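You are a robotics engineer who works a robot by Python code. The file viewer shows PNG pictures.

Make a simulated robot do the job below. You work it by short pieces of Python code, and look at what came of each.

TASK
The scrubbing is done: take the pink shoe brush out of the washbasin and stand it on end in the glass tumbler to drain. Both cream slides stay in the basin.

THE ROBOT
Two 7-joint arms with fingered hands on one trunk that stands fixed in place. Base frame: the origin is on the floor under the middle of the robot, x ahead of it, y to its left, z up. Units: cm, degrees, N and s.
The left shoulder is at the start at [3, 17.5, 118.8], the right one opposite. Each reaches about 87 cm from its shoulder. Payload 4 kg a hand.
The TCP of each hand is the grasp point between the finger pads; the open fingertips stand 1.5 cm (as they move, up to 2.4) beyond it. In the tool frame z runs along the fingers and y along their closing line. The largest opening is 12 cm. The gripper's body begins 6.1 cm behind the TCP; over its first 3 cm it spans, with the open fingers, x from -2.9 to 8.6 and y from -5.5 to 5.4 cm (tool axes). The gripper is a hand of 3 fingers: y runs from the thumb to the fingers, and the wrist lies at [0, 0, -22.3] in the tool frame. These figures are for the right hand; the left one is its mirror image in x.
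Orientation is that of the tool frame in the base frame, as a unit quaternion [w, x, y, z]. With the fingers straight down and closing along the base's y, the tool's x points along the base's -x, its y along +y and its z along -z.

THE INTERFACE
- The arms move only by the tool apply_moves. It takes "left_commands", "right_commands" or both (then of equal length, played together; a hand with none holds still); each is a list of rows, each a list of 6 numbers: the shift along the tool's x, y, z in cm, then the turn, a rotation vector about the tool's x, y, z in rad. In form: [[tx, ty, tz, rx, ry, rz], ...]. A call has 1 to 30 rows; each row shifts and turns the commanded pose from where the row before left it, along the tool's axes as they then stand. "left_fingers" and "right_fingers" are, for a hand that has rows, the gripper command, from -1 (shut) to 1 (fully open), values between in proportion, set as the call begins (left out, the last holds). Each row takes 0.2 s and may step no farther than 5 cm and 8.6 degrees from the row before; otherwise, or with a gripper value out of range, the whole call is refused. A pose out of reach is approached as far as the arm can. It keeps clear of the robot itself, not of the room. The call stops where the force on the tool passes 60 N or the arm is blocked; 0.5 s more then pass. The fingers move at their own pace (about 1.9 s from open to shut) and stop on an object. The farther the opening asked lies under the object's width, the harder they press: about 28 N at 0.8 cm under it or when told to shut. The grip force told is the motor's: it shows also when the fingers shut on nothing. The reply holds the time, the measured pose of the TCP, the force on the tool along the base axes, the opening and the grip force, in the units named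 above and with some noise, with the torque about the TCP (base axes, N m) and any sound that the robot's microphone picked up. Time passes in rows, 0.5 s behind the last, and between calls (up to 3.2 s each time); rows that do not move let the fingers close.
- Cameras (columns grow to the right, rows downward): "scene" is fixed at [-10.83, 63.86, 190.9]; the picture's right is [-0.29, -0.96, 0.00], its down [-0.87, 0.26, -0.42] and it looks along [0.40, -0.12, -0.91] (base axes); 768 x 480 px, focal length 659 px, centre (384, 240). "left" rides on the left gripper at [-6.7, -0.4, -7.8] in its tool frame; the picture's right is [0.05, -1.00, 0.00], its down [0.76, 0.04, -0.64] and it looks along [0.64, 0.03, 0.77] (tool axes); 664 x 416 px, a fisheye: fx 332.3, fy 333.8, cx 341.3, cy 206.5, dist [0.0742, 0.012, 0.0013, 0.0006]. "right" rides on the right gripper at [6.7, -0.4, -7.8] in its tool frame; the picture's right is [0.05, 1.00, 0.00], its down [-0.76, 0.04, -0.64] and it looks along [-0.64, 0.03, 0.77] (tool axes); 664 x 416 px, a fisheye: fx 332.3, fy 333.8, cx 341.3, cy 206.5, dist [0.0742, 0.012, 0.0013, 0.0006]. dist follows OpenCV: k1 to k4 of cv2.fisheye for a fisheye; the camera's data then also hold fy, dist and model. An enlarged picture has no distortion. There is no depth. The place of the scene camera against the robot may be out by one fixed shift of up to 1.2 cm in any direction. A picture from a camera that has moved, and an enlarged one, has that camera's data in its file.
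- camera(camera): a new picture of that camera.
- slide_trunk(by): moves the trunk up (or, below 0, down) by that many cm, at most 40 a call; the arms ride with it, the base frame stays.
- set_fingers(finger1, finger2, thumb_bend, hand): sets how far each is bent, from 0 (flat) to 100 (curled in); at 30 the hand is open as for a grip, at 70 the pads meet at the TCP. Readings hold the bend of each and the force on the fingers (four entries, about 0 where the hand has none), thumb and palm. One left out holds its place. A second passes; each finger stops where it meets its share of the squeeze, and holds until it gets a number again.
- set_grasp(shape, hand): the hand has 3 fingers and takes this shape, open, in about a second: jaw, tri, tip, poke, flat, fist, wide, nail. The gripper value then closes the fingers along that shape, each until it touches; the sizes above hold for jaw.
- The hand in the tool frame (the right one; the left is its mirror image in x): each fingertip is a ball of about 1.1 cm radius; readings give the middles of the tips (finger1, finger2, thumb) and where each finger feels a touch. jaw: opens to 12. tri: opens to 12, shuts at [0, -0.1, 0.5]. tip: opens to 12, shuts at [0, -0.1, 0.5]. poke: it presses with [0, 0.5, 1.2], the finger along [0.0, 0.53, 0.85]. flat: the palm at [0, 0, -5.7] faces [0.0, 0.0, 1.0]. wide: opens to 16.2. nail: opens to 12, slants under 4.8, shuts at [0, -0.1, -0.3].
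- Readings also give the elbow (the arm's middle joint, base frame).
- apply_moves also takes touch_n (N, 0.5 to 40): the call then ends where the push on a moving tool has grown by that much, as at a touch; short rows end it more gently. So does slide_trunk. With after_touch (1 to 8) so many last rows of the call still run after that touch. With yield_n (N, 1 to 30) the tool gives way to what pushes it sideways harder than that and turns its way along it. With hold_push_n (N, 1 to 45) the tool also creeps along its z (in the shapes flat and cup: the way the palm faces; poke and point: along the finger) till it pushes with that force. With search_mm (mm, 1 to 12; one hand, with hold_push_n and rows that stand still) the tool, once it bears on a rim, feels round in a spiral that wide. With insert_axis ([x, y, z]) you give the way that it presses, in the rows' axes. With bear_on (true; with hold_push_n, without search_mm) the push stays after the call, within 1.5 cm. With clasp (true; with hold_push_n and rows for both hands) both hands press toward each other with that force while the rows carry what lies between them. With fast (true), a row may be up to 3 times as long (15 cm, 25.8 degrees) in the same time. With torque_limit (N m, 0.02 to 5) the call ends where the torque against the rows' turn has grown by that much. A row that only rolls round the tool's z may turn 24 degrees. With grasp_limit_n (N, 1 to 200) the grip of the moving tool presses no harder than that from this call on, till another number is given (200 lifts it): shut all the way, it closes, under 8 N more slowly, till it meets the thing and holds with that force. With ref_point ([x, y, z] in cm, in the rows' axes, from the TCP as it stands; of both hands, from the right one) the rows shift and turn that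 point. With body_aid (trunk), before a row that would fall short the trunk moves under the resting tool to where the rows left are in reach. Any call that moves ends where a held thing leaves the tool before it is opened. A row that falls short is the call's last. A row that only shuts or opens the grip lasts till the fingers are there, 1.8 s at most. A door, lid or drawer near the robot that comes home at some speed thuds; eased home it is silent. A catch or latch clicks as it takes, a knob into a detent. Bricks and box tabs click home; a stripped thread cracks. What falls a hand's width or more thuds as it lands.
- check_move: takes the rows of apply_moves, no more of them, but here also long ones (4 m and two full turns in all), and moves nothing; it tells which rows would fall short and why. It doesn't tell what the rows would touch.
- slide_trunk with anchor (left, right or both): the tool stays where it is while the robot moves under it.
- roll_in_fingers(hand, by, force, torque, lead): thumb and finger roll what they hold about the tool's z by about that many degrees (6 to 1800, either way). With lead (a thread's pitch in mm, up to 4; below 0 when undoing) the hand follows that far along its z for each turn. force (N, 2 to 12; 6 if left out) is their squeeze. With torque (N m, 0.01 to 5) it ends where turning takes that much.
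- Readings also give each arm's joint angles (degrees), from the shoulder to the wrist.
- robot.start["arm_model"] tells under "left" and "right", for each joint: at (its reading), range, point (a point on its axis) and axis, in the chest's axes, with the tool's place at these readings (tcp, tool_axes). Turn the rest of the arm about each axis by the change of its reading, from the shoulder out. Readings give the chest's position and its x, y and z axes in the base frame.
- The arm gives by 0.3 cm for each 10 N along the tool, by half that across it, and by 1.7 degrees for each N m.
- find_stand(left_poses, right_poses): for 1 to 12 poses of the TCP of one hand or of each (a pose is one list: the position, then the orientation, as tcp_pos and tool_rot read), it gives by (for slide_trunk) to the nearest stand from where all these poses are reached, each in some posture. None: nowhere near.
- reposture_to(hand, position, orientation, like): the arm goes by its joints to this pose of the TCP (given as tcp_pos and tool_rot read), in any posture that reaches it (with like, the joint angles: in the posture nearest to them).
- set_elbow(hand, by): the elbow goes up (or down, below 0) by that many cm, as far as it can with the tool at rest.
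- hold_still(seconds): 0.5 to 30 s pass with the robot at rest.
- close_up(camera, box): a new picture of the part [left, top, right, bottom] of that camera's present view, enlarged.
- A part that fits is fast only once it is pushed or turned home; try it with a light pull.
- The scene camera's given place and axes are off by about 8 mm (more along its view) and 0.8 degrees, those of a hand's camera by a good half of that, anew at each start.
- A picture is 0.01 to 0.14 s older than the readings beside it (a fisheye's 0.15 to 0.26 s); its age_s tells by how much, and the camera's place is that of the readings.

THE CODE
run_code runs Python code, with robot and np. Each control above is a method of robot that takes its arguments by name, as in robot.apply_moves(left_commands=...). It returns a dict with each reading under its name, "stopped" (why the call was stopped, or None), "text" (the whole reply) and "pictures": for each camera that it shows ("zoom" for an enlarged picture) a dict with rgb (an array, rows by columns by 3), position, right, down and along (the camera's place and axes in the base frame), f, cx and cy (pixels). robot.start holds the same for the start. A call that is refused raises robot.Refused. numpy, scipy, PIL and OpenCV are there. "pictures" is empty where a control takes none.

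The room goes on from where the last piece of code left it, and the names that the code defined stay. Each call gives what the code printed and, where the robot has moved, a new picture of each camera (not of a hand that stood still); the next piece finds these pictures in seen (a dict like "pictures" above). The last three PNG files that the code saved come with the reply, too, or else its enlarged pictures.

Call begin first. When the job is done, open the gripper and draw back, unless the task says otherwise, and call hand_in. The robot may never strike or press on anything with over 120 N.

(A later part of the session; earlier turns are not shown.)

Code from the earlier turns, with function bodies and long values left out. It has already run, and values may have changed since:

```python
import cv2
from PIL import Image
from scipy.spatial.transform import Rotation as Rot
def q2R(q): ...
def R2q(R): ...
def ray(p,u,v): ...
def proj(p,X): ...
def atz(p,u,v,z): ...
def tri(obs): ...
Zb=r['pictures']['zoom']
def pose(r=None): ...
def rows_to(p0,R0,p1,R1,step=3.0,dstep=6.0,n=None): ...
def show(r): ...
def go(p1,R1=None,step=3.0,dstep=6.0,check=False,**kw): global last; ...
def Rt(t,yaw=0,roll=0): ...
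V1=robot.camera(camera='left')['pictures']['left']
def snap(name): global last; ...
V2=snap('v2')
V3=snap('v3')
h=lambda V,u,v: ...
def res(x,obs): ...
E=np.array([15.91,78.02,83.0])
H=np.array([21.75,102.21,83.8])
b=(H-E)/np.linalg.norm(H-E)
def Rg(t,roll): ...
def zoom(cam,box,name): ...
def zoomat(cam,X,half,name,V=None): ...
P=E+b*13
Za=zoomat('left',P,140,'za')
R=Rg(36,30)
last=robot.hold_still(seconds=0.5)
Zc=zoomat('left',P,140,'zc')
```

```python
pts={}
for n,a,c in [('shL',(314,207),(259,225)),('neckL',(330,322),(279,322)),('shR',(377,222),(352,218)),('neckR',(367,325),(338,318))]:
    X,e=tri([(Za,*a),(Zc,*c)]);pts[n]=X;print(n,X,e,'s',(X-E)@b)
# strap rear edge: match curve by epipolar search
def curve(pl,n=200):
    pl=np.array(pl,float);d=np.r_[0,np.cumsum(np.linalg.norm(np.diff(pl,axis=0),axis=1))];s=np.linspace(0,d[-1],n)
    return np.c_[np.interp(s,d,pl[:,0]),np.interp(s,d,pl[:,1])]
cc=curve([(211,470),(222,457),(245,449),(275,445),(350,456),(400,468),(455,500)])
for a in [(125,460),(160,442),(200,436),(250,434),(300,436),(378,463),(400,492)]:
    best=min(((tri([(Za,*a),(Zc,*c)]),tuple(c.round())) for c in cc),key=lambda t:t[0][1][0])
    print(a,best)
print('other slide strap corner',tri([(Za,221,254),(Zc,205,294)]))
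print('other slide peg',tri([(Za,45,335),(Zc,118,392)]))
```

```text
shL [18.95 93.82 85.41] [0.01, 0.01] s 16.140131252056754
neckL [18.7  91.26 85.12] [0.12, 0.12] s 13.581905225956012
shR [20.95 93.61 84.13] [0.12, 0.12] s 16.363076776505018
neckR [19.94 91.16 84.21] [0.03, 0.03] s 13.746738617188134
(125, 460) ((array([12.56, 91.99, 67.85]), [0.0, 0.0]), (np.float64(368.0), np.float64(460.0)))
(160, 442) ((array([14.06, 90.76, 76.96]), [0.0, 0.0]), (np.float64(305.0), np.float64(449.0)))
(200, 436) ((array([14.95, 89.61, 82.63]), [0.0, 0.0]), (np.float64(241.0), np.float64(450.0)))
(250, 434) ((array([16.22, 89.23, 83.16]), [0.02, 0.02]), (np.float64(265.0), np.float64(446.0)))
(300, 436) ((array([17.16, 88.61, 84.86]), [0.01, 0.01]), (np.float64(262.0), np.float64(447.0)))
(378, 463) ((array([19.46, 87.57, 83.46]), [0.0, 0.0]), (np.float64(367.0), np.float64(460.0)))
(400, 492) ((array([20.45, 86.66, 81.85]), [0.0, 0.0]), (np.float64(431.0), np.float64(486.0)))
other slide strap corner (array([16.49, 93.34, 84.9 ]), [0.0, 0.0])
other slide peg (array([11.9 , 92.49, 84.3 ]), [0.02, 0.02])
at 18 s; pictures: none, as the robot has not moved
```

```python
Zh1=zoomat('left',[16.6,81,84],90,'zh1')
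R=Rg(30,-12);go(E+b*9-R[:,2]*10+[0,0,1],R,left_fingers=-0.3);last=robot.hold_still(seconds=1)
print(last['left_fingertips'],last['left_gripper_width'],last['left_bend'])
Zh2=zoomat('left',[16.6,81,84],90,'zh2')
```

```text
stopped None | pos [15.01, 82.18, 92.57] rot [0.279, -0.613, 0.734, 0.086] F [-0.1, 0.3, 0.4] T [-0.05, 0.01, -0.01] w 4.19 g 0.1 
  q [59.9, 28.6, -37.4, 74.4, 52.8, 40.2, 51.4] elbow [10.29, 43.07, 122.08] chest [0.04, -0.02, 101.82] ff [0.1, 0.1, 0.0, 0.0, 0.0, 0.1]
[[-1.55, 3.06, 0.44], [1.46, 3.1, 0.38], [0.02, -3.3, 0.34]] 4.31 [56.0, 56.0, 56.0]
at 21 s; pictures: scene, left, zh1.png, zh2.png
```

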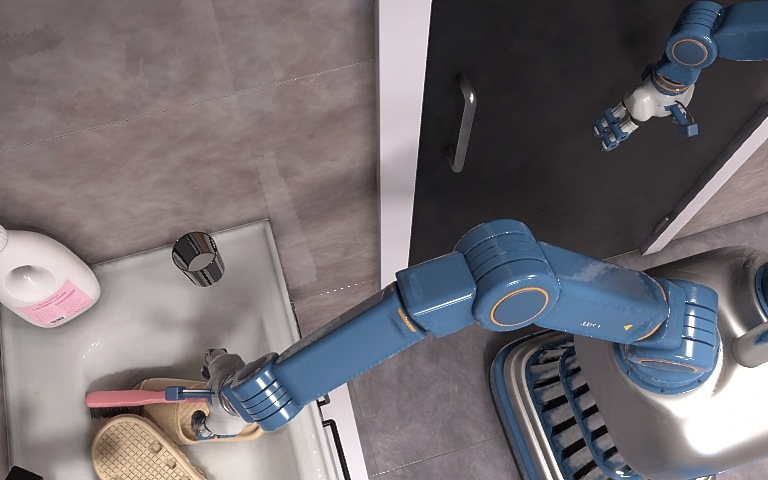

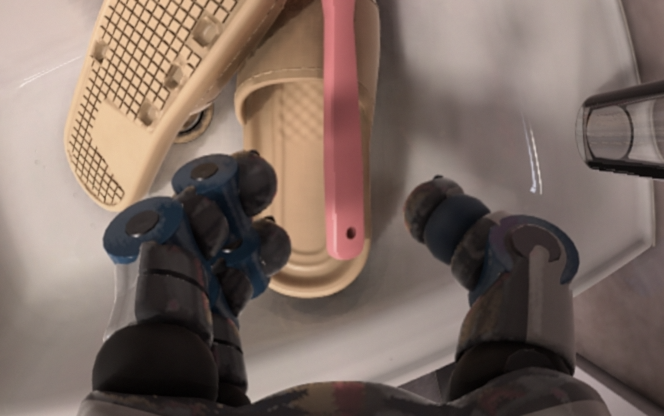

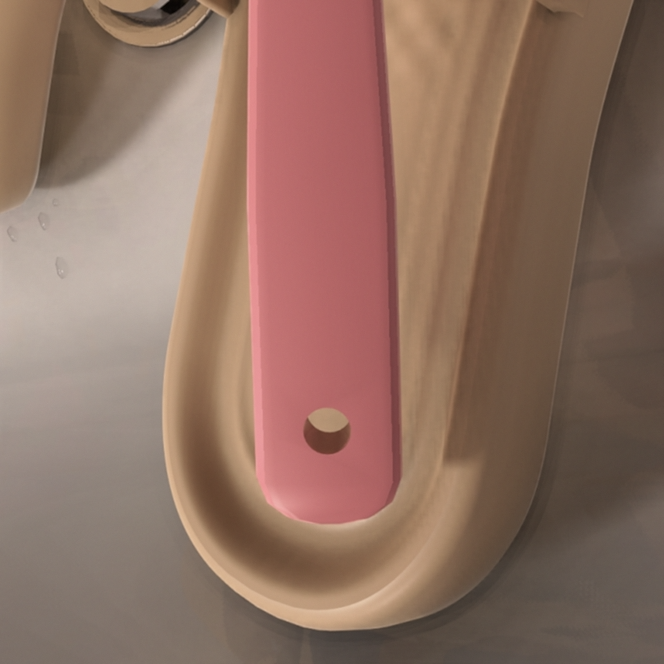

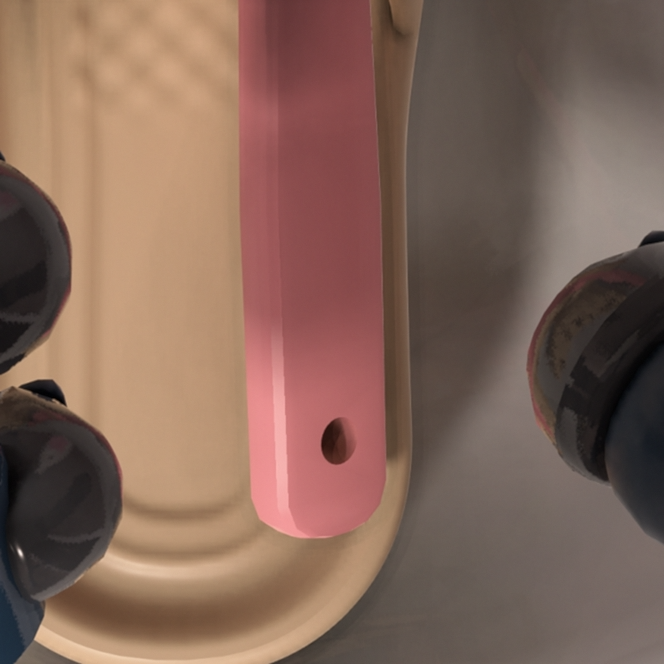

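```python
hole,e=tri([(Zh1,327,431),(Zh2,338,441)]);print(hole,e)
neck=(pts['neckL']+pts['neckR'])/2
b=(neck-hole)/np.linalg.norm(neck-hole);print(b)
up=Rg(0,33)[:,2]*-1
def onplane(p,u,v,X0,n):
    o,d=ray(p,u,v);return o+d*((X0-o)@n)/(d@n)
for u,v in [(328,523),(258,430),(400,430),(248,200),(396,200),(250,5),(384,5)]:
    X=onplane(Zh1,u,v,hole-up*0.2,up);print((u,v),X,'s',(X-hole)@b,'lat',(X-hole)@np.cross(b,up))
for u,v in [(277,200),(266,200),(241,200),(380,200)]:
    X=onplane(Zh2,u,v,hole,up);print((u,v),X,'lat',(X-hole)@np.cross(b,up))
o,d=ray(Zh2,241,200);print('view angle',np.degrees(np.arctan2(d@np.cross(b,up),-d@up)))
V=seen['left'];p0,R0=pose()
for tp in last['left_fingertips']:print(proj(V,p0+R0@np.array(tp)))
```

```text
[16.19 79.37 84.22] [0.0, 0.0]
[0.26 0.97 0.04]
(328, 523) [15.66 77.84 84.  ] s -1.6220843619464211 lat -0.01437992310138668
(258, 430) [15.17 79.6  84.65] s -0.02428843983731636 lat -1.1111569273147504
(400, 430) [17.03 79.08 83.4 ] s -0.09846747888386892 lat 1.1920242879827077
(248, 200) [16.09 83.25 84.82] s 3.742711343039287 lat -1.160288904759801
(396, 200) [18.   82.72 83.53] s 3.674657602367048 lat 1.1981314436288142
(250, 5) [16.98 86.21 84.86] s 6.8302222129698125 lat -1.0364128906629546
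(384, 5) [18.69 85.74 83.72] s 6.7752952256519485 lat 1.0676984373226763
(277, 200) [16.22 83.34 85.  ] lat -1.1734130798854903
(266, 200) [16.04 83.39 85.12] lat -1.3890268675663793
(241, 200) [15.66 83.51 85.38] lat -1.8657343039758136
(380, 200) [17.99 82.79 83.79] lat 1.0397386017892682
view angle 40.55718200261911
[241.38 167.38]
[260.59 240.53]
[450.34 201.65]
at 21 s; pictures: none, as the robot has not moved
```

```python
def C(s): return hole-up*0.5+b*(s-1.6)
lat=np.cross(b,up)
def loc(X): return np.array([(X-C(0))@b,(X-C(0))@lat,-(X-C(0))@up])
R=Rg(30,8);go(C(11)-R[:,2]*7,R);last=robot.hold_still(seconds=0.5)
Zs1=zoomat('left',C(10.5),80,'zs1')
R=Rg(30,32);go(C(11)-R[:,2]*7,R);last=robot.hold_still(seconds=0.5)
Zs2=zoomat('left',C(10.5),80,'zs2')
```

```text
stopped None | pos [18.22, 84.85, 90.08] rot [0.177, -0.571, 0.77, 0.223] F [0.5, 0.4, 0.6] T [-0.01, 0.04, 0.01] w 4.33 g 0.0 
  q [45.6, 40.1, -52.4, 66.5, 35.9, 33.9, 67.8] elbow [17.32, 42.97, 117.97] chest [0.02, -0.01, 101.82] ff [0.0, 0.0, 0.1, 0.1, 0.0, 0.0]
stopped None | pos [20.55, 83.93, 89.24] rot [0.05, -0.511, 0.772, 0.375] F [-0.2, 0.1, -0.1] T [0.0, 0.0, 0.05] w 4.33 g 0.0 
  q [30.9, 55.9, -74.1, 64.8, 22.3, 34.1, 85.4] elbow [25.32, 40.04, 112.77] chest [0.02, -0.01, 101.82] ff [0.0, 0.0, 0.1, 0.0, 0.0, 0.0]
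at 24 s; pictures: scene, left, zs1.png, zs2.png
```

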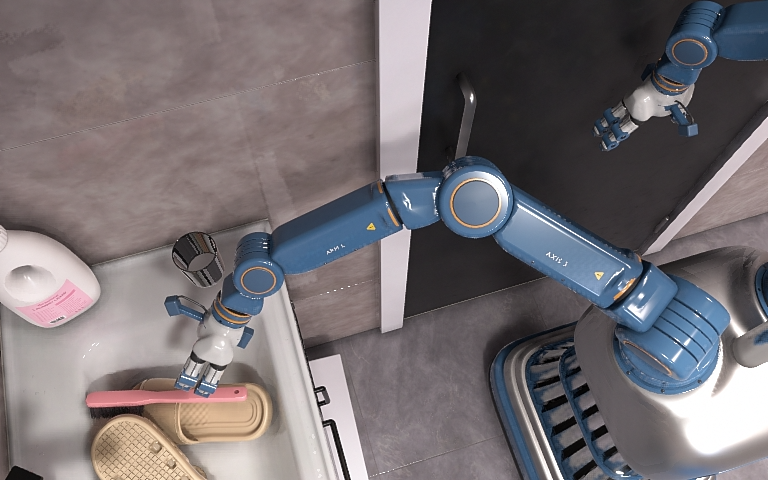

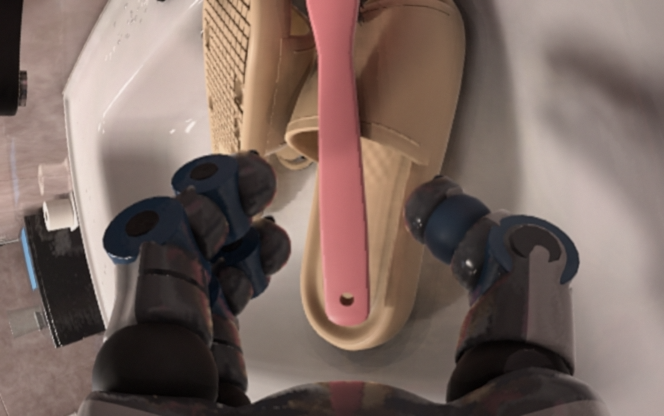

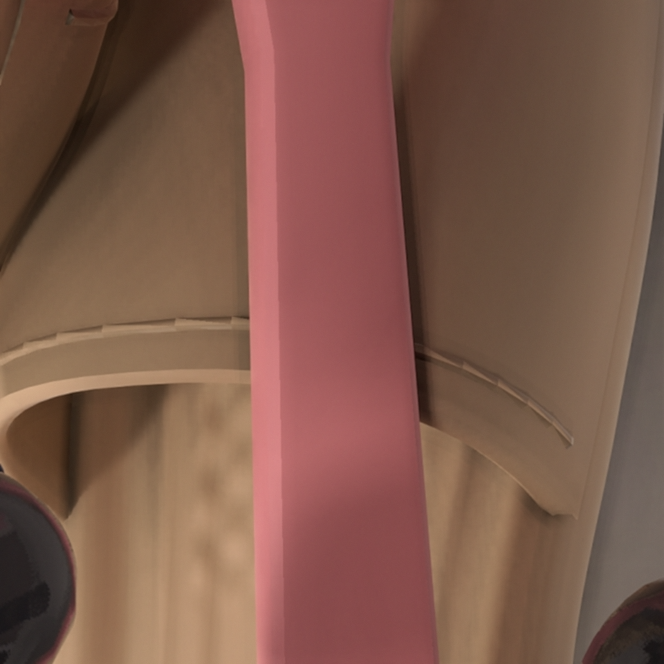

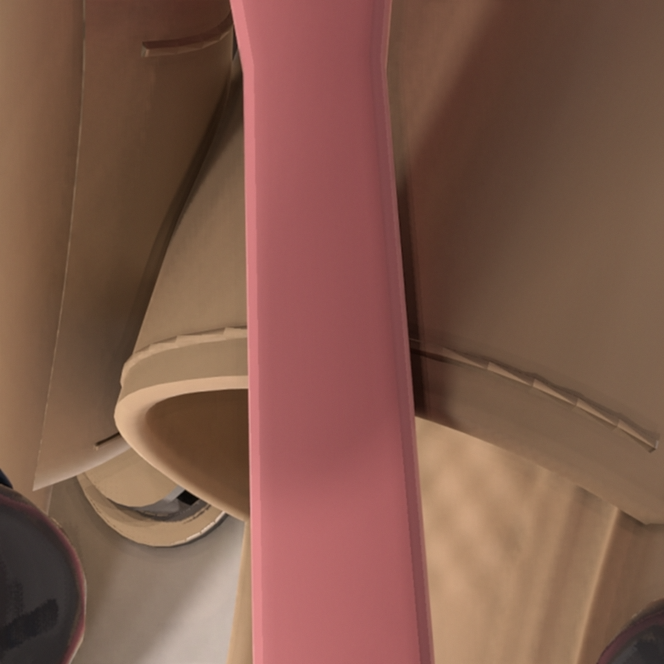

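```python
for a,c in [((572,444),(655,447)),((528,402),(579,403)),((498,382),(535,382)),((463,364),(487,364)),((175,322),(186,339)),((102,329),(148,349)),((72,18),(146,50))]:
    X,e=tri([(Zs1,*a),(Zs2,*c)]);print(a,X,e,'s,lat,depth',loc(X))
for a,c in [((276,68),(255,68)),((388,66),(383,66))]:
    X,e=tri([(Zs1,*a),(Zs2,*c)]);print('neck',X,e,loc(X))
for u,v in [(420,418),(480,437),(540,465),(600,497),(245,378),(180,381),(140,390)]:
    print((u,v),[loc(onplane(Zs2,u,v,C(0)-up*d,up)) for d in (0.6,1.2)])
```

```text
(572, 444) [20.63 86.13 80.82] [0.02, 0.02] s,lat,depth [9.14 4.15 1.19]
(528, 402) [20.2  86.81 81.94] [0.03, 0.03] s,lat,depth [9.73 3.06 0.58]
(498, 382) [19.9  87.15 82.43] [0.02, 0.02] s,lat,depth [10.    2.48  0.38]
(463, 364) [19.56 87.46 82.91] [0.02, 0.02] s,lat,depth [10.23  1.88  0.21]
(175, 322) [16.55 88.73 84.73] [0.06, 0.06] s,lat,depth [10.76 -1.81  0.46]
(102, 329) [15.52 89.03 84.23] [0.08, 0.08] s,lat,depth [10.76 -2.44  1.46]
(72, 18) [16.18 92.88 83.61] [0.02, 0.02] s,lat,depth [14.63 -2.31  2.29]
neck [18.6  91.02 85.  ] [0.05, 0.05] [13.5  -0.73 -0.44]
neck [19.72 90.83 84.08] [0.03, 0.03] [13.57  0.72 -0.28]
(420, 418) [array([9.61, 1.06, 0.6 ]), array([9.63, 1.09, 1.2 ])]
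(480, 437) [array([9.34, 1.81, 0.6 ]), array([9.35, 1.87, 1.2 ])]
(540, 465) [array([8.96, 2.56, 0.6 ]), array([8.95, 2.65, 1.2 ])]
(600, 497) [array([8.52, 3.31, 0.6 ]), array([8.5 , 3.43, 1.2 ])]
(245, 378) [array([10.2 , -1.12,  0.6 ]), array([10.24, -1.16,  1.2 ])]
(180, 381) [array([10.2 , -1.94,  0.6 ]), array([10.24, -2.01,  1.2 ])]
(140, 390) [array([10.11, -2.45,  0.6 ]), array([10.15, -2.54,  1.2 ])]
at 24 s; pictures: none, as the robot has not moved
```

```python
Rgr=Rg(16,29);Pg=C(7.1)+up*0.35
print(Pg,Pg-22.3*Rgr[:,2])
go(Pg,Rgr,check=True)
go(Pg-Rgr[:,2]*3.5,Rgr,step=1.5,dstep=4);last=robot.hold_still(seconds=0.5)
V=robot.camera(camera='left')['pictures']['left']
im=V['rgb'].copy()
for s in range(0,16):
    u,v=proj(V,C(s)+up*0.5);cv2.circle(im,(int(round(u)),int(round(v))),1,(0,255,0),-1)
Image.fromarray(im).resize((1328,832),Image.LANCZOS).save('l.png')
```

```text
[17.51 84.71 84.29] [ 25.81  75.45 102.8 ]
every row is in reach
left fingertips at the last pose, as now bent (base frame): [[15.3, 86.8, 85.9], [14.2, 84.1, 85.1], [20.2, 84.0, 82.6]]
stopped None | pos [18.84, 83.28, 87.27] rot [-0.032, -0.556, 0.778, 0.29] F [-0.5, 0.3, 0.1] T [0.0, -0.02, 0.03] w 4.33 g 0.0 
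  q [42.1, 58.0, -69.5, 47.2, 23.3, 56.6, 86.6] elbow [22.33, 43.82, 109.93] chest [0.02, 0.0, 101.82] ff [0.0, 0.1, 0.0, 0.0, 0.1, 0.0]
at 26 s; pictures: scene, left, l.png
```

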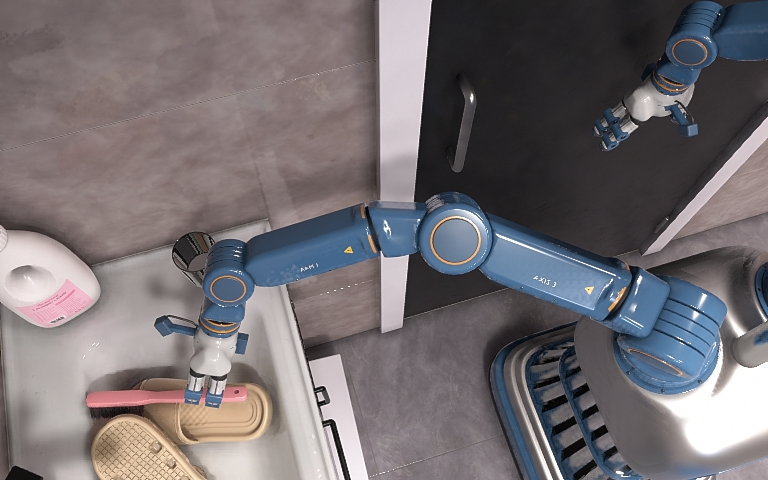

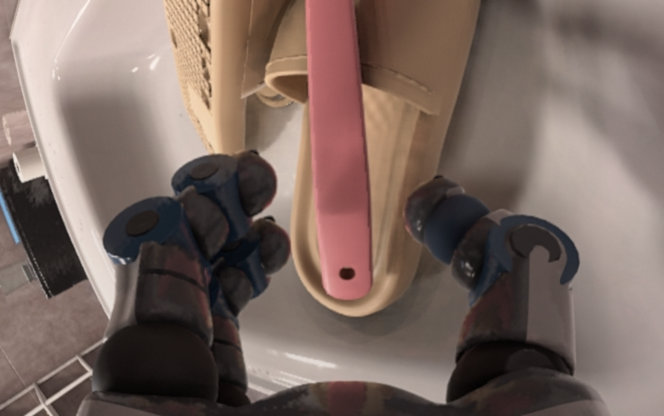

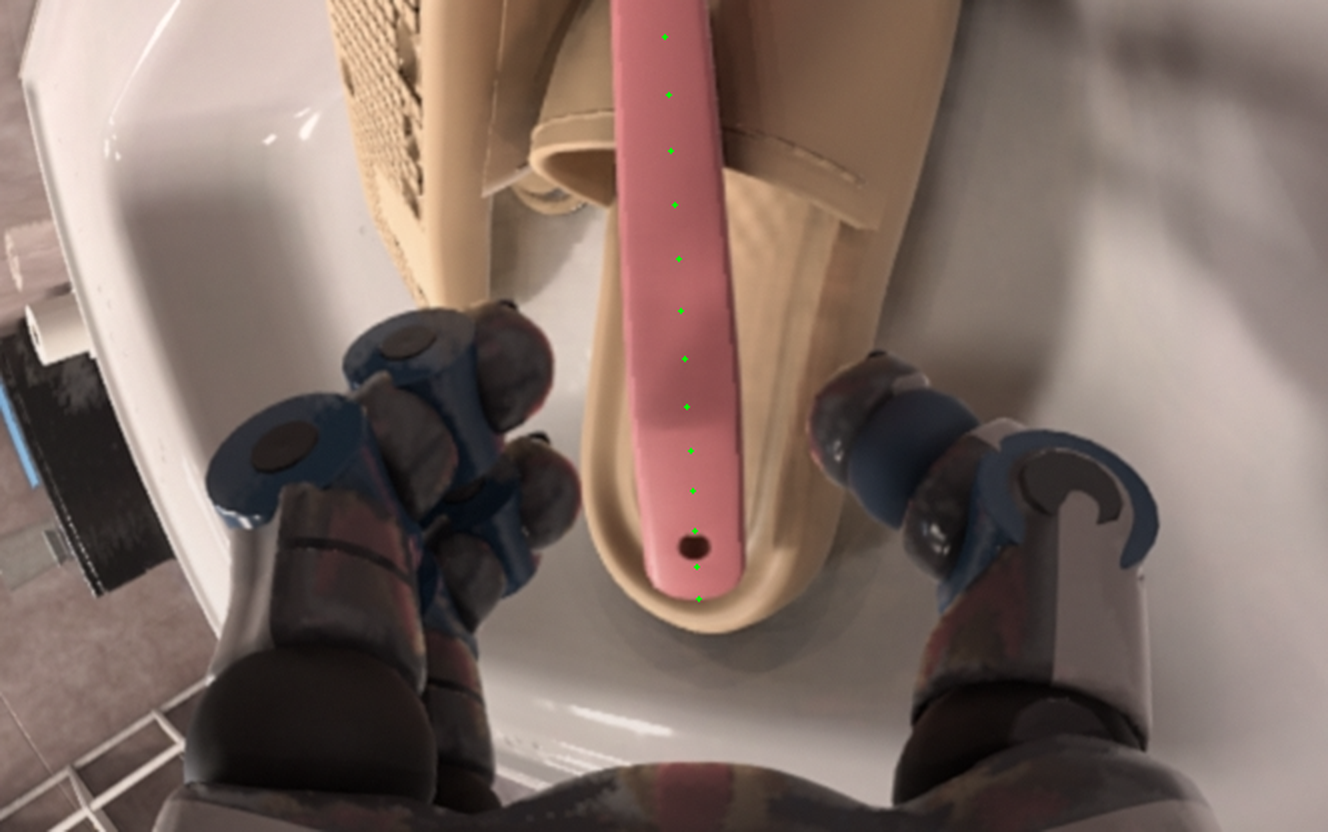

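```python
Pg=C(7.1)+up*0.2
go(Pg,Rgr,step=0.5,dstep=3,touch_n=3);last=robot.hold_still(seconds=0.5);show(last)
p0,R0=pose()
for tp in last['left_fingertips']:print(loc(p0+R0@np.array(tp)))
Zq=zoomat('left',p0,150,'zq')
Zsc=zoomat('scene',p0+[1.2,0.3,0],64,'zsc')
```

```text
stopped None | pos [17.48, 84.63, 84.22] rot [-0.033, -0.559, 0.776, 0.29] F [0.7, -0.3, 0.9] T [-0.03, -0.01, 0.01] w 4.33 g 0.1 
  q [47.4, 61.5, -67.6, 42.0, 24.6, 56.2, 87.5] elbow [20.94, 45.36, 107.26] chest [0.04, -0.02, 101.82] ff [0.0, 0.0, 0.0, 0.0, 0.1, 0.1]
stopped None | pos [17.46, 84.64, 84.2] rot [-0.033, -0.559, 0.776, 0.29] F [0.0, 0.3, 0.0] T [0.0, -0.03, -0.02] w 4.33 g 0.1 
  q [47.5, 61.6, -67.6, 41.9, 24.6, 56.2, 87.5] elbow [20.94, 45.36, 107.26] chest [0.03, 0.0, 101.82] ff [0.0, 0.0, 0.1, 0.0, 0.0, 0.1]
[ 8.6  -2.98  0.1 ]
[ 5.63 -3.04  0.86]
[ 7.09  3.33 -0.14]
at 29 s; pictures: scene, left, zq.png, zsc.png
```

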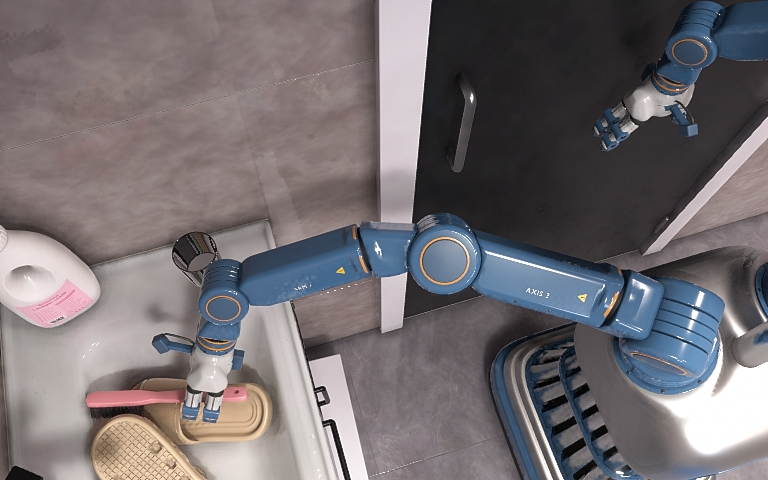

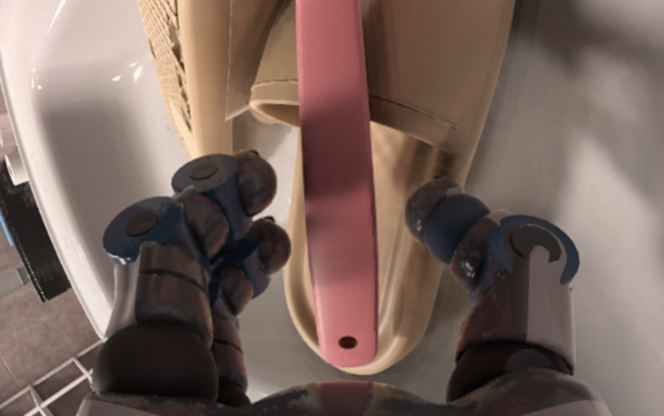

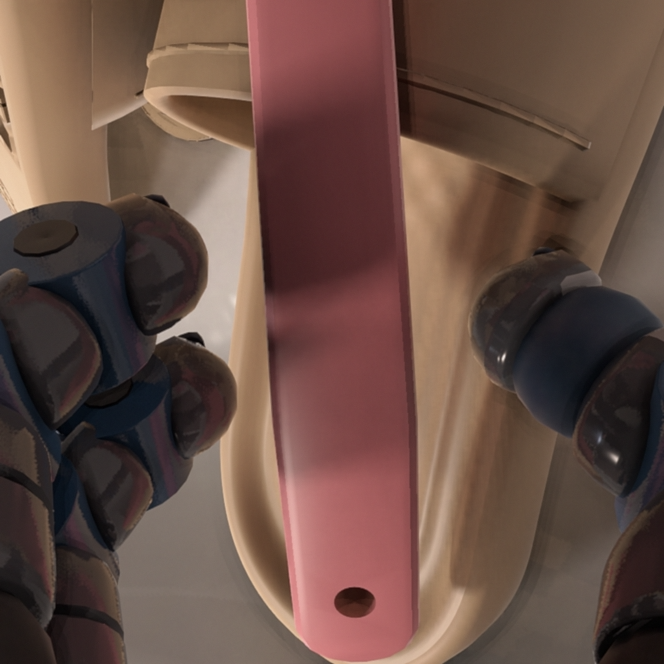

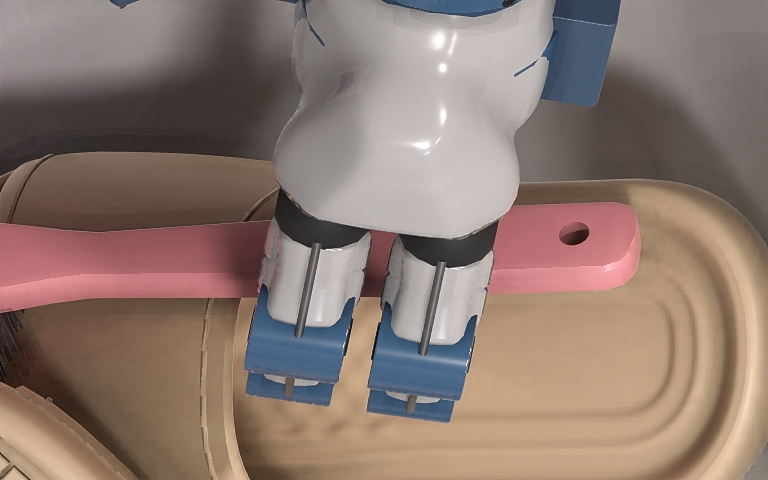

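```python
last=robot.apply_moves(left_commands=[[0]*6]*8,left_fingers=-1,grasp_limit_n=7)
last=robot.hold_still(seconds=1);print(last['text'])
p0,R0=pose()
for tp in last['left_fingertips']:print(loc(p0+R0@np.array(tp)))
Zq=zoomat('left',p0,150,'zq')
Zsc=zoomat('scene',p0+[1.2,3,0],96,'zsc')
```

```text
clock: 32.2
left_tcp_pos: [17.46, 84.65, 84.2]
left_tool_rot: [-0.033, -0.559, 0.776, 0.29]
left_force: [-0.8, 0.9, -0.1]
left_mean force: [0.0, 0.44, 0.06]
left_torque: [-0.02, -0.03, 0.02]
left_gripper_width: 2.13
left_grasp_force: 6.6
left_shape: jaw
left_bend: [64.0, 64.0, 62.0]
left_finger forces: [3.4, 2.1, 0.0, 0.0, 5.5, 0.0]
left_fingertips: [[-1.51, 1.98, 0.55], [1.44, 1.88, 0.59], [0.0, -2.28, 0.26]]
left_touch: [[-1.54, 1.17, 0.48], [1.37, 1.04, 0.2], [0.06, -1.28, 0.37]]
left_joint angles: [47.5, 61.6, -67.6, 41.9, 24.6, 56.2, 87.6]
left_elbow: [20.94, 45.36, 107.26]
right_tcp_pos: [37.81, 2.31, 95.31]
right_tool_rot: [0.0, 0.001, 1.0, 0.0]
right_force: [0.5, -0.5, 0.0]
right_mean force: [-0.05, 0.04, -0.01]
right_torque: [0.0, 0.0, 0.0]
right_gripper_width: 12.01
right_grasp_force: 0.0
right_shape: jaw
right_bend: [30.0, 30.0, 30.0]
right_finger forces: [0.0, 0.0, 0.0, 0.0, 0.1, 0.0]
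right_fingertips: [[1.58, 7.03, 0.49], [-1.5, 6.97, 0.51], [0.03, -7.13, 0.36]]
right_joint angles: [-41.7, 27.8, -8.9, 109.2, -15.2, 55.6, -46.6]
right_elbow: [17.32, -15.94, 132.26]
trunk travel left (down, up): [-8.0, 46.0]
chest position: [0.03, 0.0, 101.82]
chest axes: [[1.0, 0.0, -0.0003], [0.0, 1.0, -0.0001], [0.0003, 0.0001, 1.0]]
[ 8.63 -1.95 -0.01]
[ 5.8  -1.79  0.83]
[ 7.1   2.31 -0.16]
at 32 s; pictures: scene, left, zq.png, zsc.png
```

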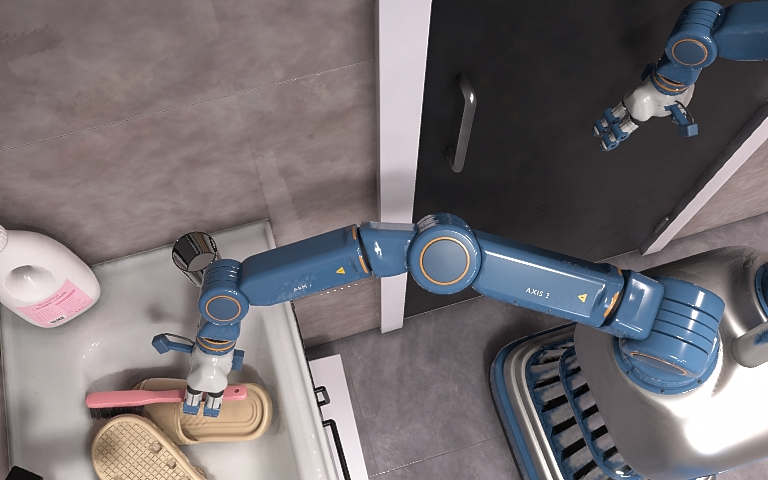

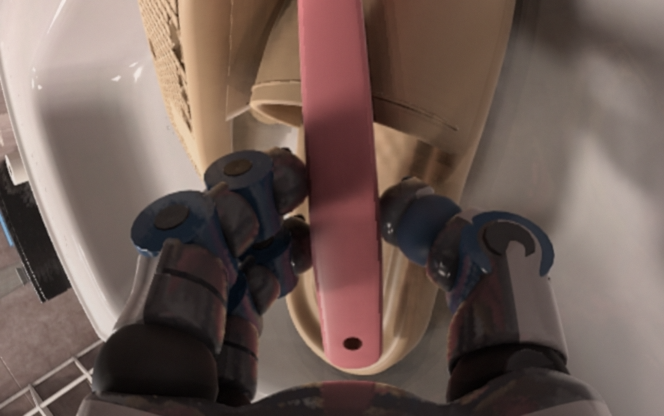

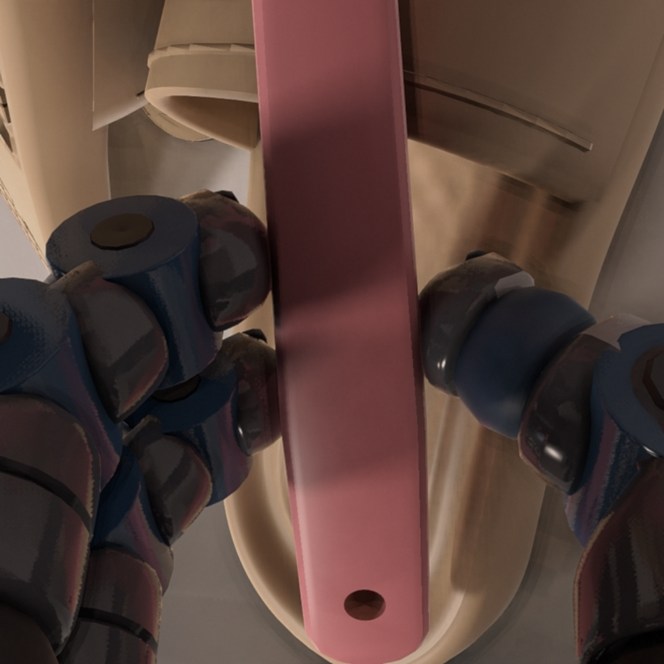

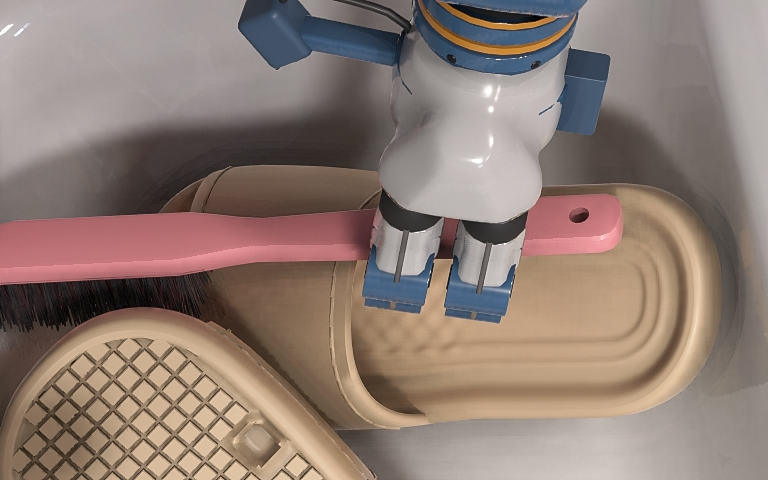

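```python
last=robot.apply_moves(left_commands=[[0]*6]*4,left_fingers=-1,grasp_limit_n=14);show(last)
p0,R0=pose()
go(p0+up*2,R0,step=0.4);print(last['left_touch'])
p0,R0=pose()
go(p0+up*2.5+np.array([0,-1.5,1]),R0,step=0.6);last=robot.hold_still(seconds=1);show(last);print(last['left_touch'],last['left_mean force'])
p0,R0=pose()
Zsc=zoomat('scene',p0+[1.2,5,-2],110,'zsc')
```

```text
stopped None | pos [17.46, 84.66, 84.21] rot [-0.033, -0.559, 0.776, 0.29] F [-0.6, 0.4, -0.2] T [0.03, -0.02, 0.03] w 2.07 g 13.9 
  q [47.5, 61.5, -67.6, 41.9, 24.6, 56.2, 87.5] elbow [20.94, 45.36, 107.26] chest [0.03, 0.0, 101.82] ff [6.7, 5.3, 0.1, 0.0, 12.0, 0.0]
stopped None | pos [18.5, 84.38, 85.83] rot [-0.033, -0.559, 0.776, 0.29] F [0.2, 0.8, -0.3] T [0.06, 0.0, 0.03] w 2.03 g 14.1 
  q [46.3, 60.5, -68.2, 41.1, 23.9, 58.3, 88.2] elbow [21.26, 45.11, 107.78] chest [0.03, -0.01, 101.82] ff [7.7, 3.0, 0.0, 0.0, 9.9, 0.0]
[[-1.56, 1.23, 0.5], [1.23, 1.39, -0.55], [-0.18, -1.02, 0.11]]
stopped None | pos [19.85, 82.6, 88.82] rot [-0.033, -0.559, 0.776, 0.29] F [-0.5, -0.9, -0.4] T [-0.05, -0.02, -0.02] w 1.99 g 14.2 
  q [40.3, 56.7, -69.9, 47.3, 21.9, 58.5, 87.8] elbow [22.69, 43.11, 110.7] chest [0.04, -0.01, 101.82] ff [8.5, 1.0, 0.0, 0.1, 9.6, 0.0]
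stopped None | pos [19.84, 82.61, 88.79] rot [-0.033, -0.559, 0.776, 0.29] F [0.2, -0.2, -0.2] T [-0.06, -0.01, -0.01] w 2.0 g 13.9 
  q [40.3, 56.8, -69.9, 47.2, 21.9, 58.5, 87.8] elbow [22.52, 43.35, 110.67] chest [0.03, 0.0, 101.82] ff [9.5, 0.4, 0.1, 0.1, 10.3, 0.0]
[[-1.39, 1.3, 0.45], [1.18, 1.75, -1.07], [-0.18, -1.01, 0.04]] [-0.03, -0.03, -0.45]
at 37 s; pictures: scene, left, zsc.png
```

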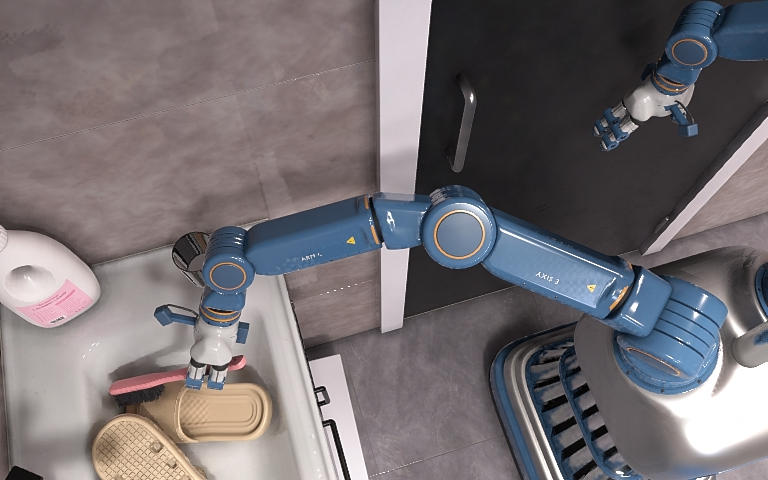

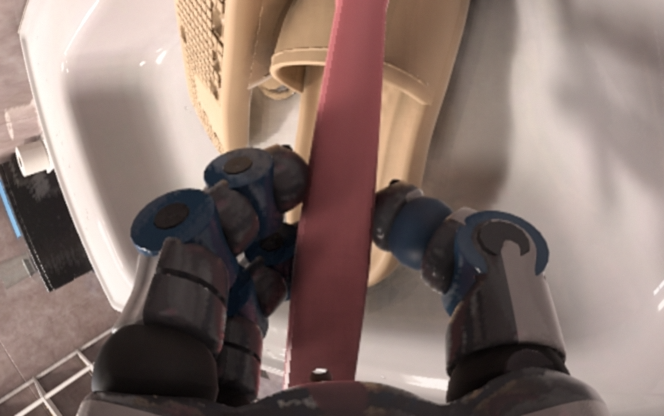

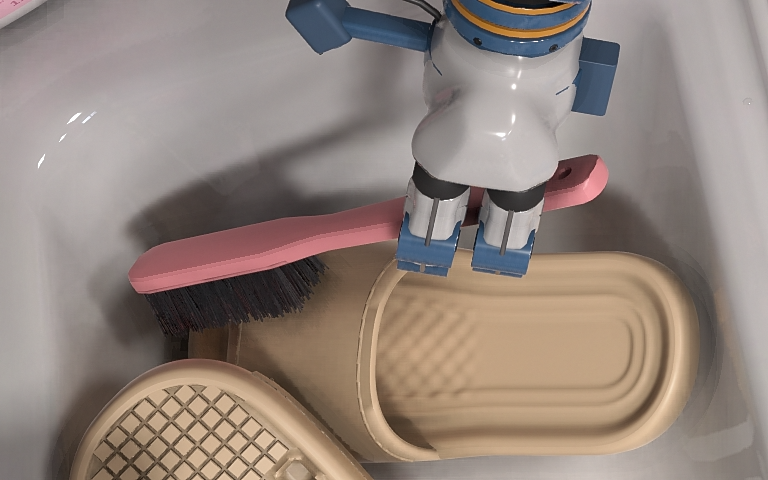

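```python
print(last['left_bend'],last['left_fingertips'],last['left_touch'])
o,d=ray(Zb,565,198);X=o+d*((hole-o)@d);offS=hole-X;print('scene offset',offS)
o,d=ray(Zb,310,209);X=o+d*((neck-o)@d);print('scene offset neck',neck-X)
def fixS(z):
    z=dict(z);z['position']=np.array(z['position'])+offS;return z
V=seen['left']
hl,e=tri([(fixS(Zsc),566,174),(V,321,375)]);print('hole',hl,e)
o,d=ray(fixS(Zsc),133,270)
for L in (23.3,):
    bb=2*(o-hl)@d;cc_=(o-hl)@(o-hl)-L*L;t=(-bb+np.array([-1,1])*np.sqrt(bb*bb-4*cc_))/2
    for tt in t:print(o+d*tt)
last=robot.hold_still(seconds=3);print(last['left_bend'],last['left_fingertips'],last['left_touch'],last['left_finger forces'],last['left_mean force'])
p0,R0=pose()
Zsc2=zoomat('scene',p0+[1.2,5,-2],110,'zsc')
```

```text
[64.0, 74.0, 63.0] [[-1.6, 1.95, 0.56], [1.48, 1.48, 0.28], [0.01, -1.89, 0.12]] [[-1.39, 1.3, 0.45], [1.18, 1.75, -1.07], [-0.18, -1.01, 0.04]]
scene offset [-1.1  -0.68 -0.4 ]
scene offset neck [-0.96 -1.01 -0.55]
hole [19.09 77.79 91.1 ] [0.1, 0.1]
[ 14.18  89.98 110.34]
[23.14 99.19 82.82]
[65.0, 74.0, 63.0] [[-1.5, 1.93, 0.41], [1.45, 1.3, 0.29], [-0.05, -1.86, 0.22]] [[-1.37, 1.31, 0.52], [1.1, 1.6, -1.11], [-0.19, -0.93, -0.01]] [10.6, 1.2, 0.0, 0.0, 11.3, 0.0] [0.2, -0.07, -0.43]
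at 40 s; pictures: scene, zsc.png
```

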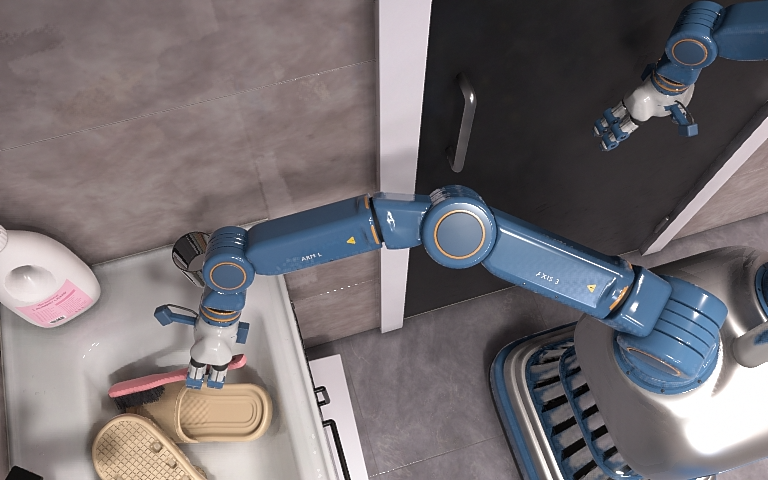

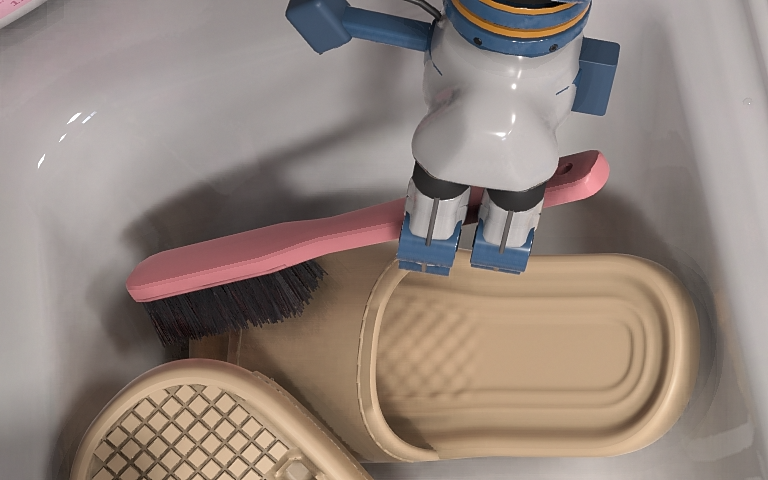

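```python
def grip(r=None):
    r=r or last
    print('   bend',r['left_bend'],'tips',r['left_fingertips'],'touch',r.get('left_touch'))
p0,R0=pose()
go(p0+np.array([0,-2,4]),Rg(16,22),step=0.7,dstep=1.5);grip()
if last['left_gripper_width']>1.5:
    p0,R0=pose()
    go(p0+np.array([-2,-3,5]),Rg(14,8),step=0.8,dstep=2);grip()
p0,R0=pose()
Zsc2=zoomat('scene',p0+[1.2,5,-4],110,'zsc')
```

```text
stopped None | pos [19.69, 80.51, 93.06] rot [0.003, -0.575, 0.781, 0.243] F [-0.1, -0.1, -0.3] T [-0.07, 0.02, 0.02] w 1.76 g 13.8 
  q [35.9, 47.7, -68.6, 55.4, 22.9, 58.2, 83.3] elbow [21.59, 41.3, 115.91] chest [0.04, 0.01, 101.82] ff [9.8, 0.1, 0.0, 0.0, 10.0, 0.0]
   bend [64.0, 76.0, 64.0] tips [[-1.42, 1.97, 0.42], [1.5, 1.07, 0.16], [0.06, -1.99, 0.09]] touch [[-1.3, 1.2, 0.5], None, [-0.2, -1.14, 0.21]]
stopped None | pos [17.76, 77.42, 97.94] rot [0.072, -0.595, 0.788, 0.141] F [0.0, -0.6, -1.1] T [0.0, 0.03, 0.03] w 1.74 g 14.5 
  q [35.4, 33.7, -64.3, 63.9, 27.1, 60.7, 75.0] elbow [17.67, 39.75, 122.03] chest [0.03, 0.0, 101.82] ff [9.2, 0.1, 0.1, 0.0, 9.4, 0.0]
   bend [64.0, 76.0, 64.0] tips [[-1.49, 2.01, 0.49], [1.5, 1.07, 0.16], [-0.06, -1.93, 0.26]] touch [[-1.3, 1.2, 0.57], None, [-0.19, -1.04, 0.22]]
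at 44 s; pictures: scene, left, zsc.png
```

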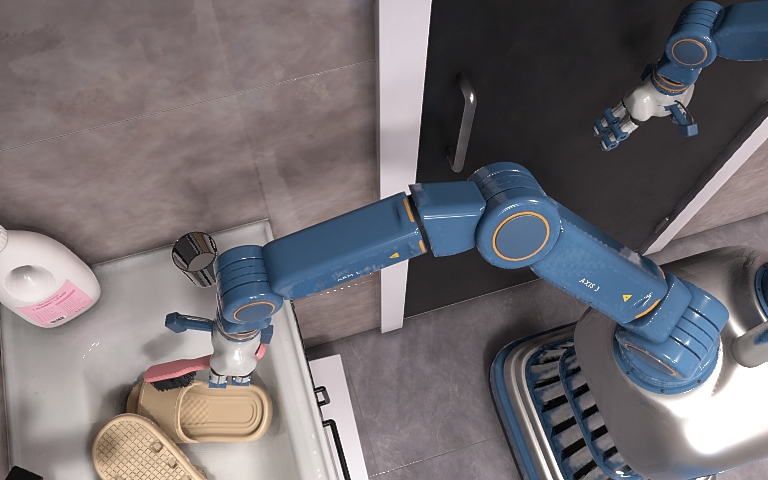

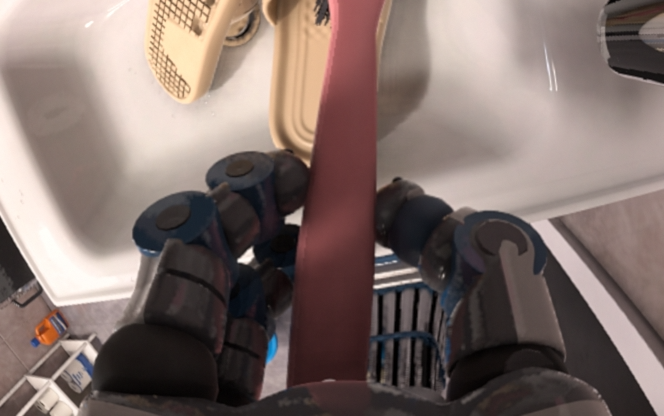

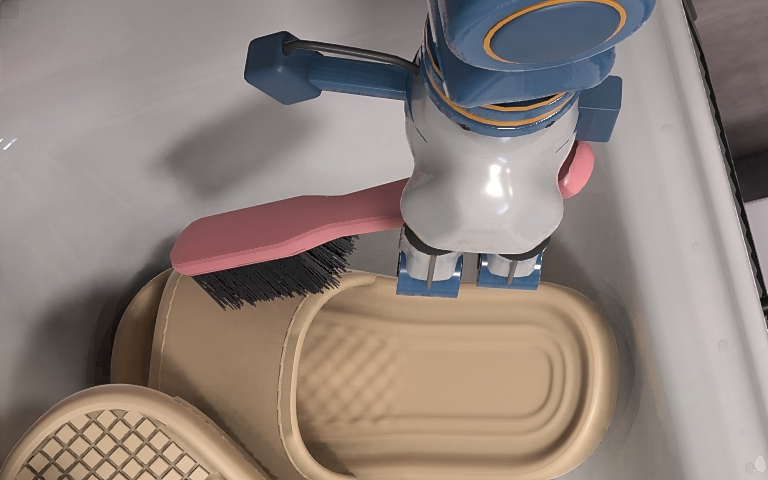

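```python
p0,R0=pose()
Pp=p0+R0@np.array([-0.75,0.08,0.4])
for (u,v),L in (((176,255),17.1),((590,165),7.85)):
    o,d=ray(fixS(Zsc2),u,v)
    bb=2*(o-Pp)@d;cc_=(o-Pp)@(o-Pp)-L*L;t=(-bb+np.array([-1,1])*np.sqrt(max(0,bb*bb-4*cc_)))/2
    for tt in t:print(o+d*tt,R0.T@(o+d*tt-Pp)/L)
for V,l in ((V1,[(160,400),(165,200),(30,400),(48,572),(200,590),(190,500)]),(V2,[(305,290),(280,290),(150,290),(110,760),(199,106),(410,720),(410,600)])):
    print([atz(V,(u-.5)/2,(v-.5)/2,83.8) for u,v in l])
print(tri([h(V1,44,573),h(V2,112,787)]))
```

```text
[ 13.54  84.98 112.89] [-0.54  0.46 -0.7 ]
[21.64 91.91 88.22] [-0.64 -0.09  0.77]
[ 15.96  71.9  101.97] [ 0.66  0.1  -0.74]
[19.04 72.86 92.2 ] [ 0.79 -0.41  0.46]
[array([-18.45,  80.28,  83.8 ]), array([-18.54,  93.42,  83.8 ]), array([-32.26,  80.97,  83.8 ]), array([-31.45,  68.54,  83.8 ]), array([-16.1 ,  68.18,  83.8 ]), array([-16.22,  73.91,  83.8 ])]
[array([-19.19,  97.47,  83.8 ]), array([-21.08,  97.68,  83.8 ]), array([-32.51,  99.06,  83.8 ]), array([-31.73,  69.09,  83.8 ]), array([-32.93, 114.7 ,  83.8 ]), array([-10.89,  73.72,  83.8 ]), array([-10.86,  79.75,  83.8 ])]
(array([-27.19,  69.2 ,  87.47]), [0.28, 0.28])
at 44 s; pictures: none, as the robot has not moved
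```

```python
go([15,75,103],Rt(15,-10),step=1.2,dstep=2);grip()
if last['left_gripper_width']>1.5 and not last['stopped']:
    go([-25.5,73.5,103],Rt(15,3),step=1.5,dstep=2);grip()
V4=snap('l')
```

```text
stopped None | pos [14.82, 75.12, 103.14] rot [0.101, -0.637, 0.759, 0.084] F [0.1, 0.6, -0.7] T [-0.05, 0.04, 0.03] w 1.74 g 13.8 
  q [34.1, 25.6, -67.1, 65.8, 29.0, 67.8, 75.7] elbow [14.14, 38.5, 125.55] chest [0.08, 0.03, 101.66] ff [9.6, 0.0, 0.0, 0.0, 9.5, 0.1]
   bend [65.0, 76.0, 64.0] tips [[-1.56, 1.91, 0.42], [1.5, 1.07, 0.16], [-0.06, -1.93, 0.26]] touch [[-1.3, 1.26, 0.55], None, [-0.24, -1.12, 0.17]]
stopped None | pos [-25.17, 73.42, 102.88] rot [-0.089, 0.719, -0.683, -0.094] F [0.1, 1.2, 0.2] T [-0.06, -0.02, -0.01] w 1.73 g 14.0 
  q [102.8, 35.8, -53.5, 45.6, 55.5, 84.5, 46.0] elbow [-4.54, 45.16, 118.92] chest [0.09, 0.01, 101.66] ff [9.6, 0.0, 0.0, 0.0, 9.6, 0.1]
   bend [65.0, 76.0, 64.0] tips [[-1.56, 1.91, 0.42], [1.5, 1.07, 0.16], [-0.03, -1.98, 0.18]] touch [[-1.21, 1.16, 0.51], None, [-0.3, -1.08, 0.25]]
at 52 s; pictures: scene, left, l.png
```

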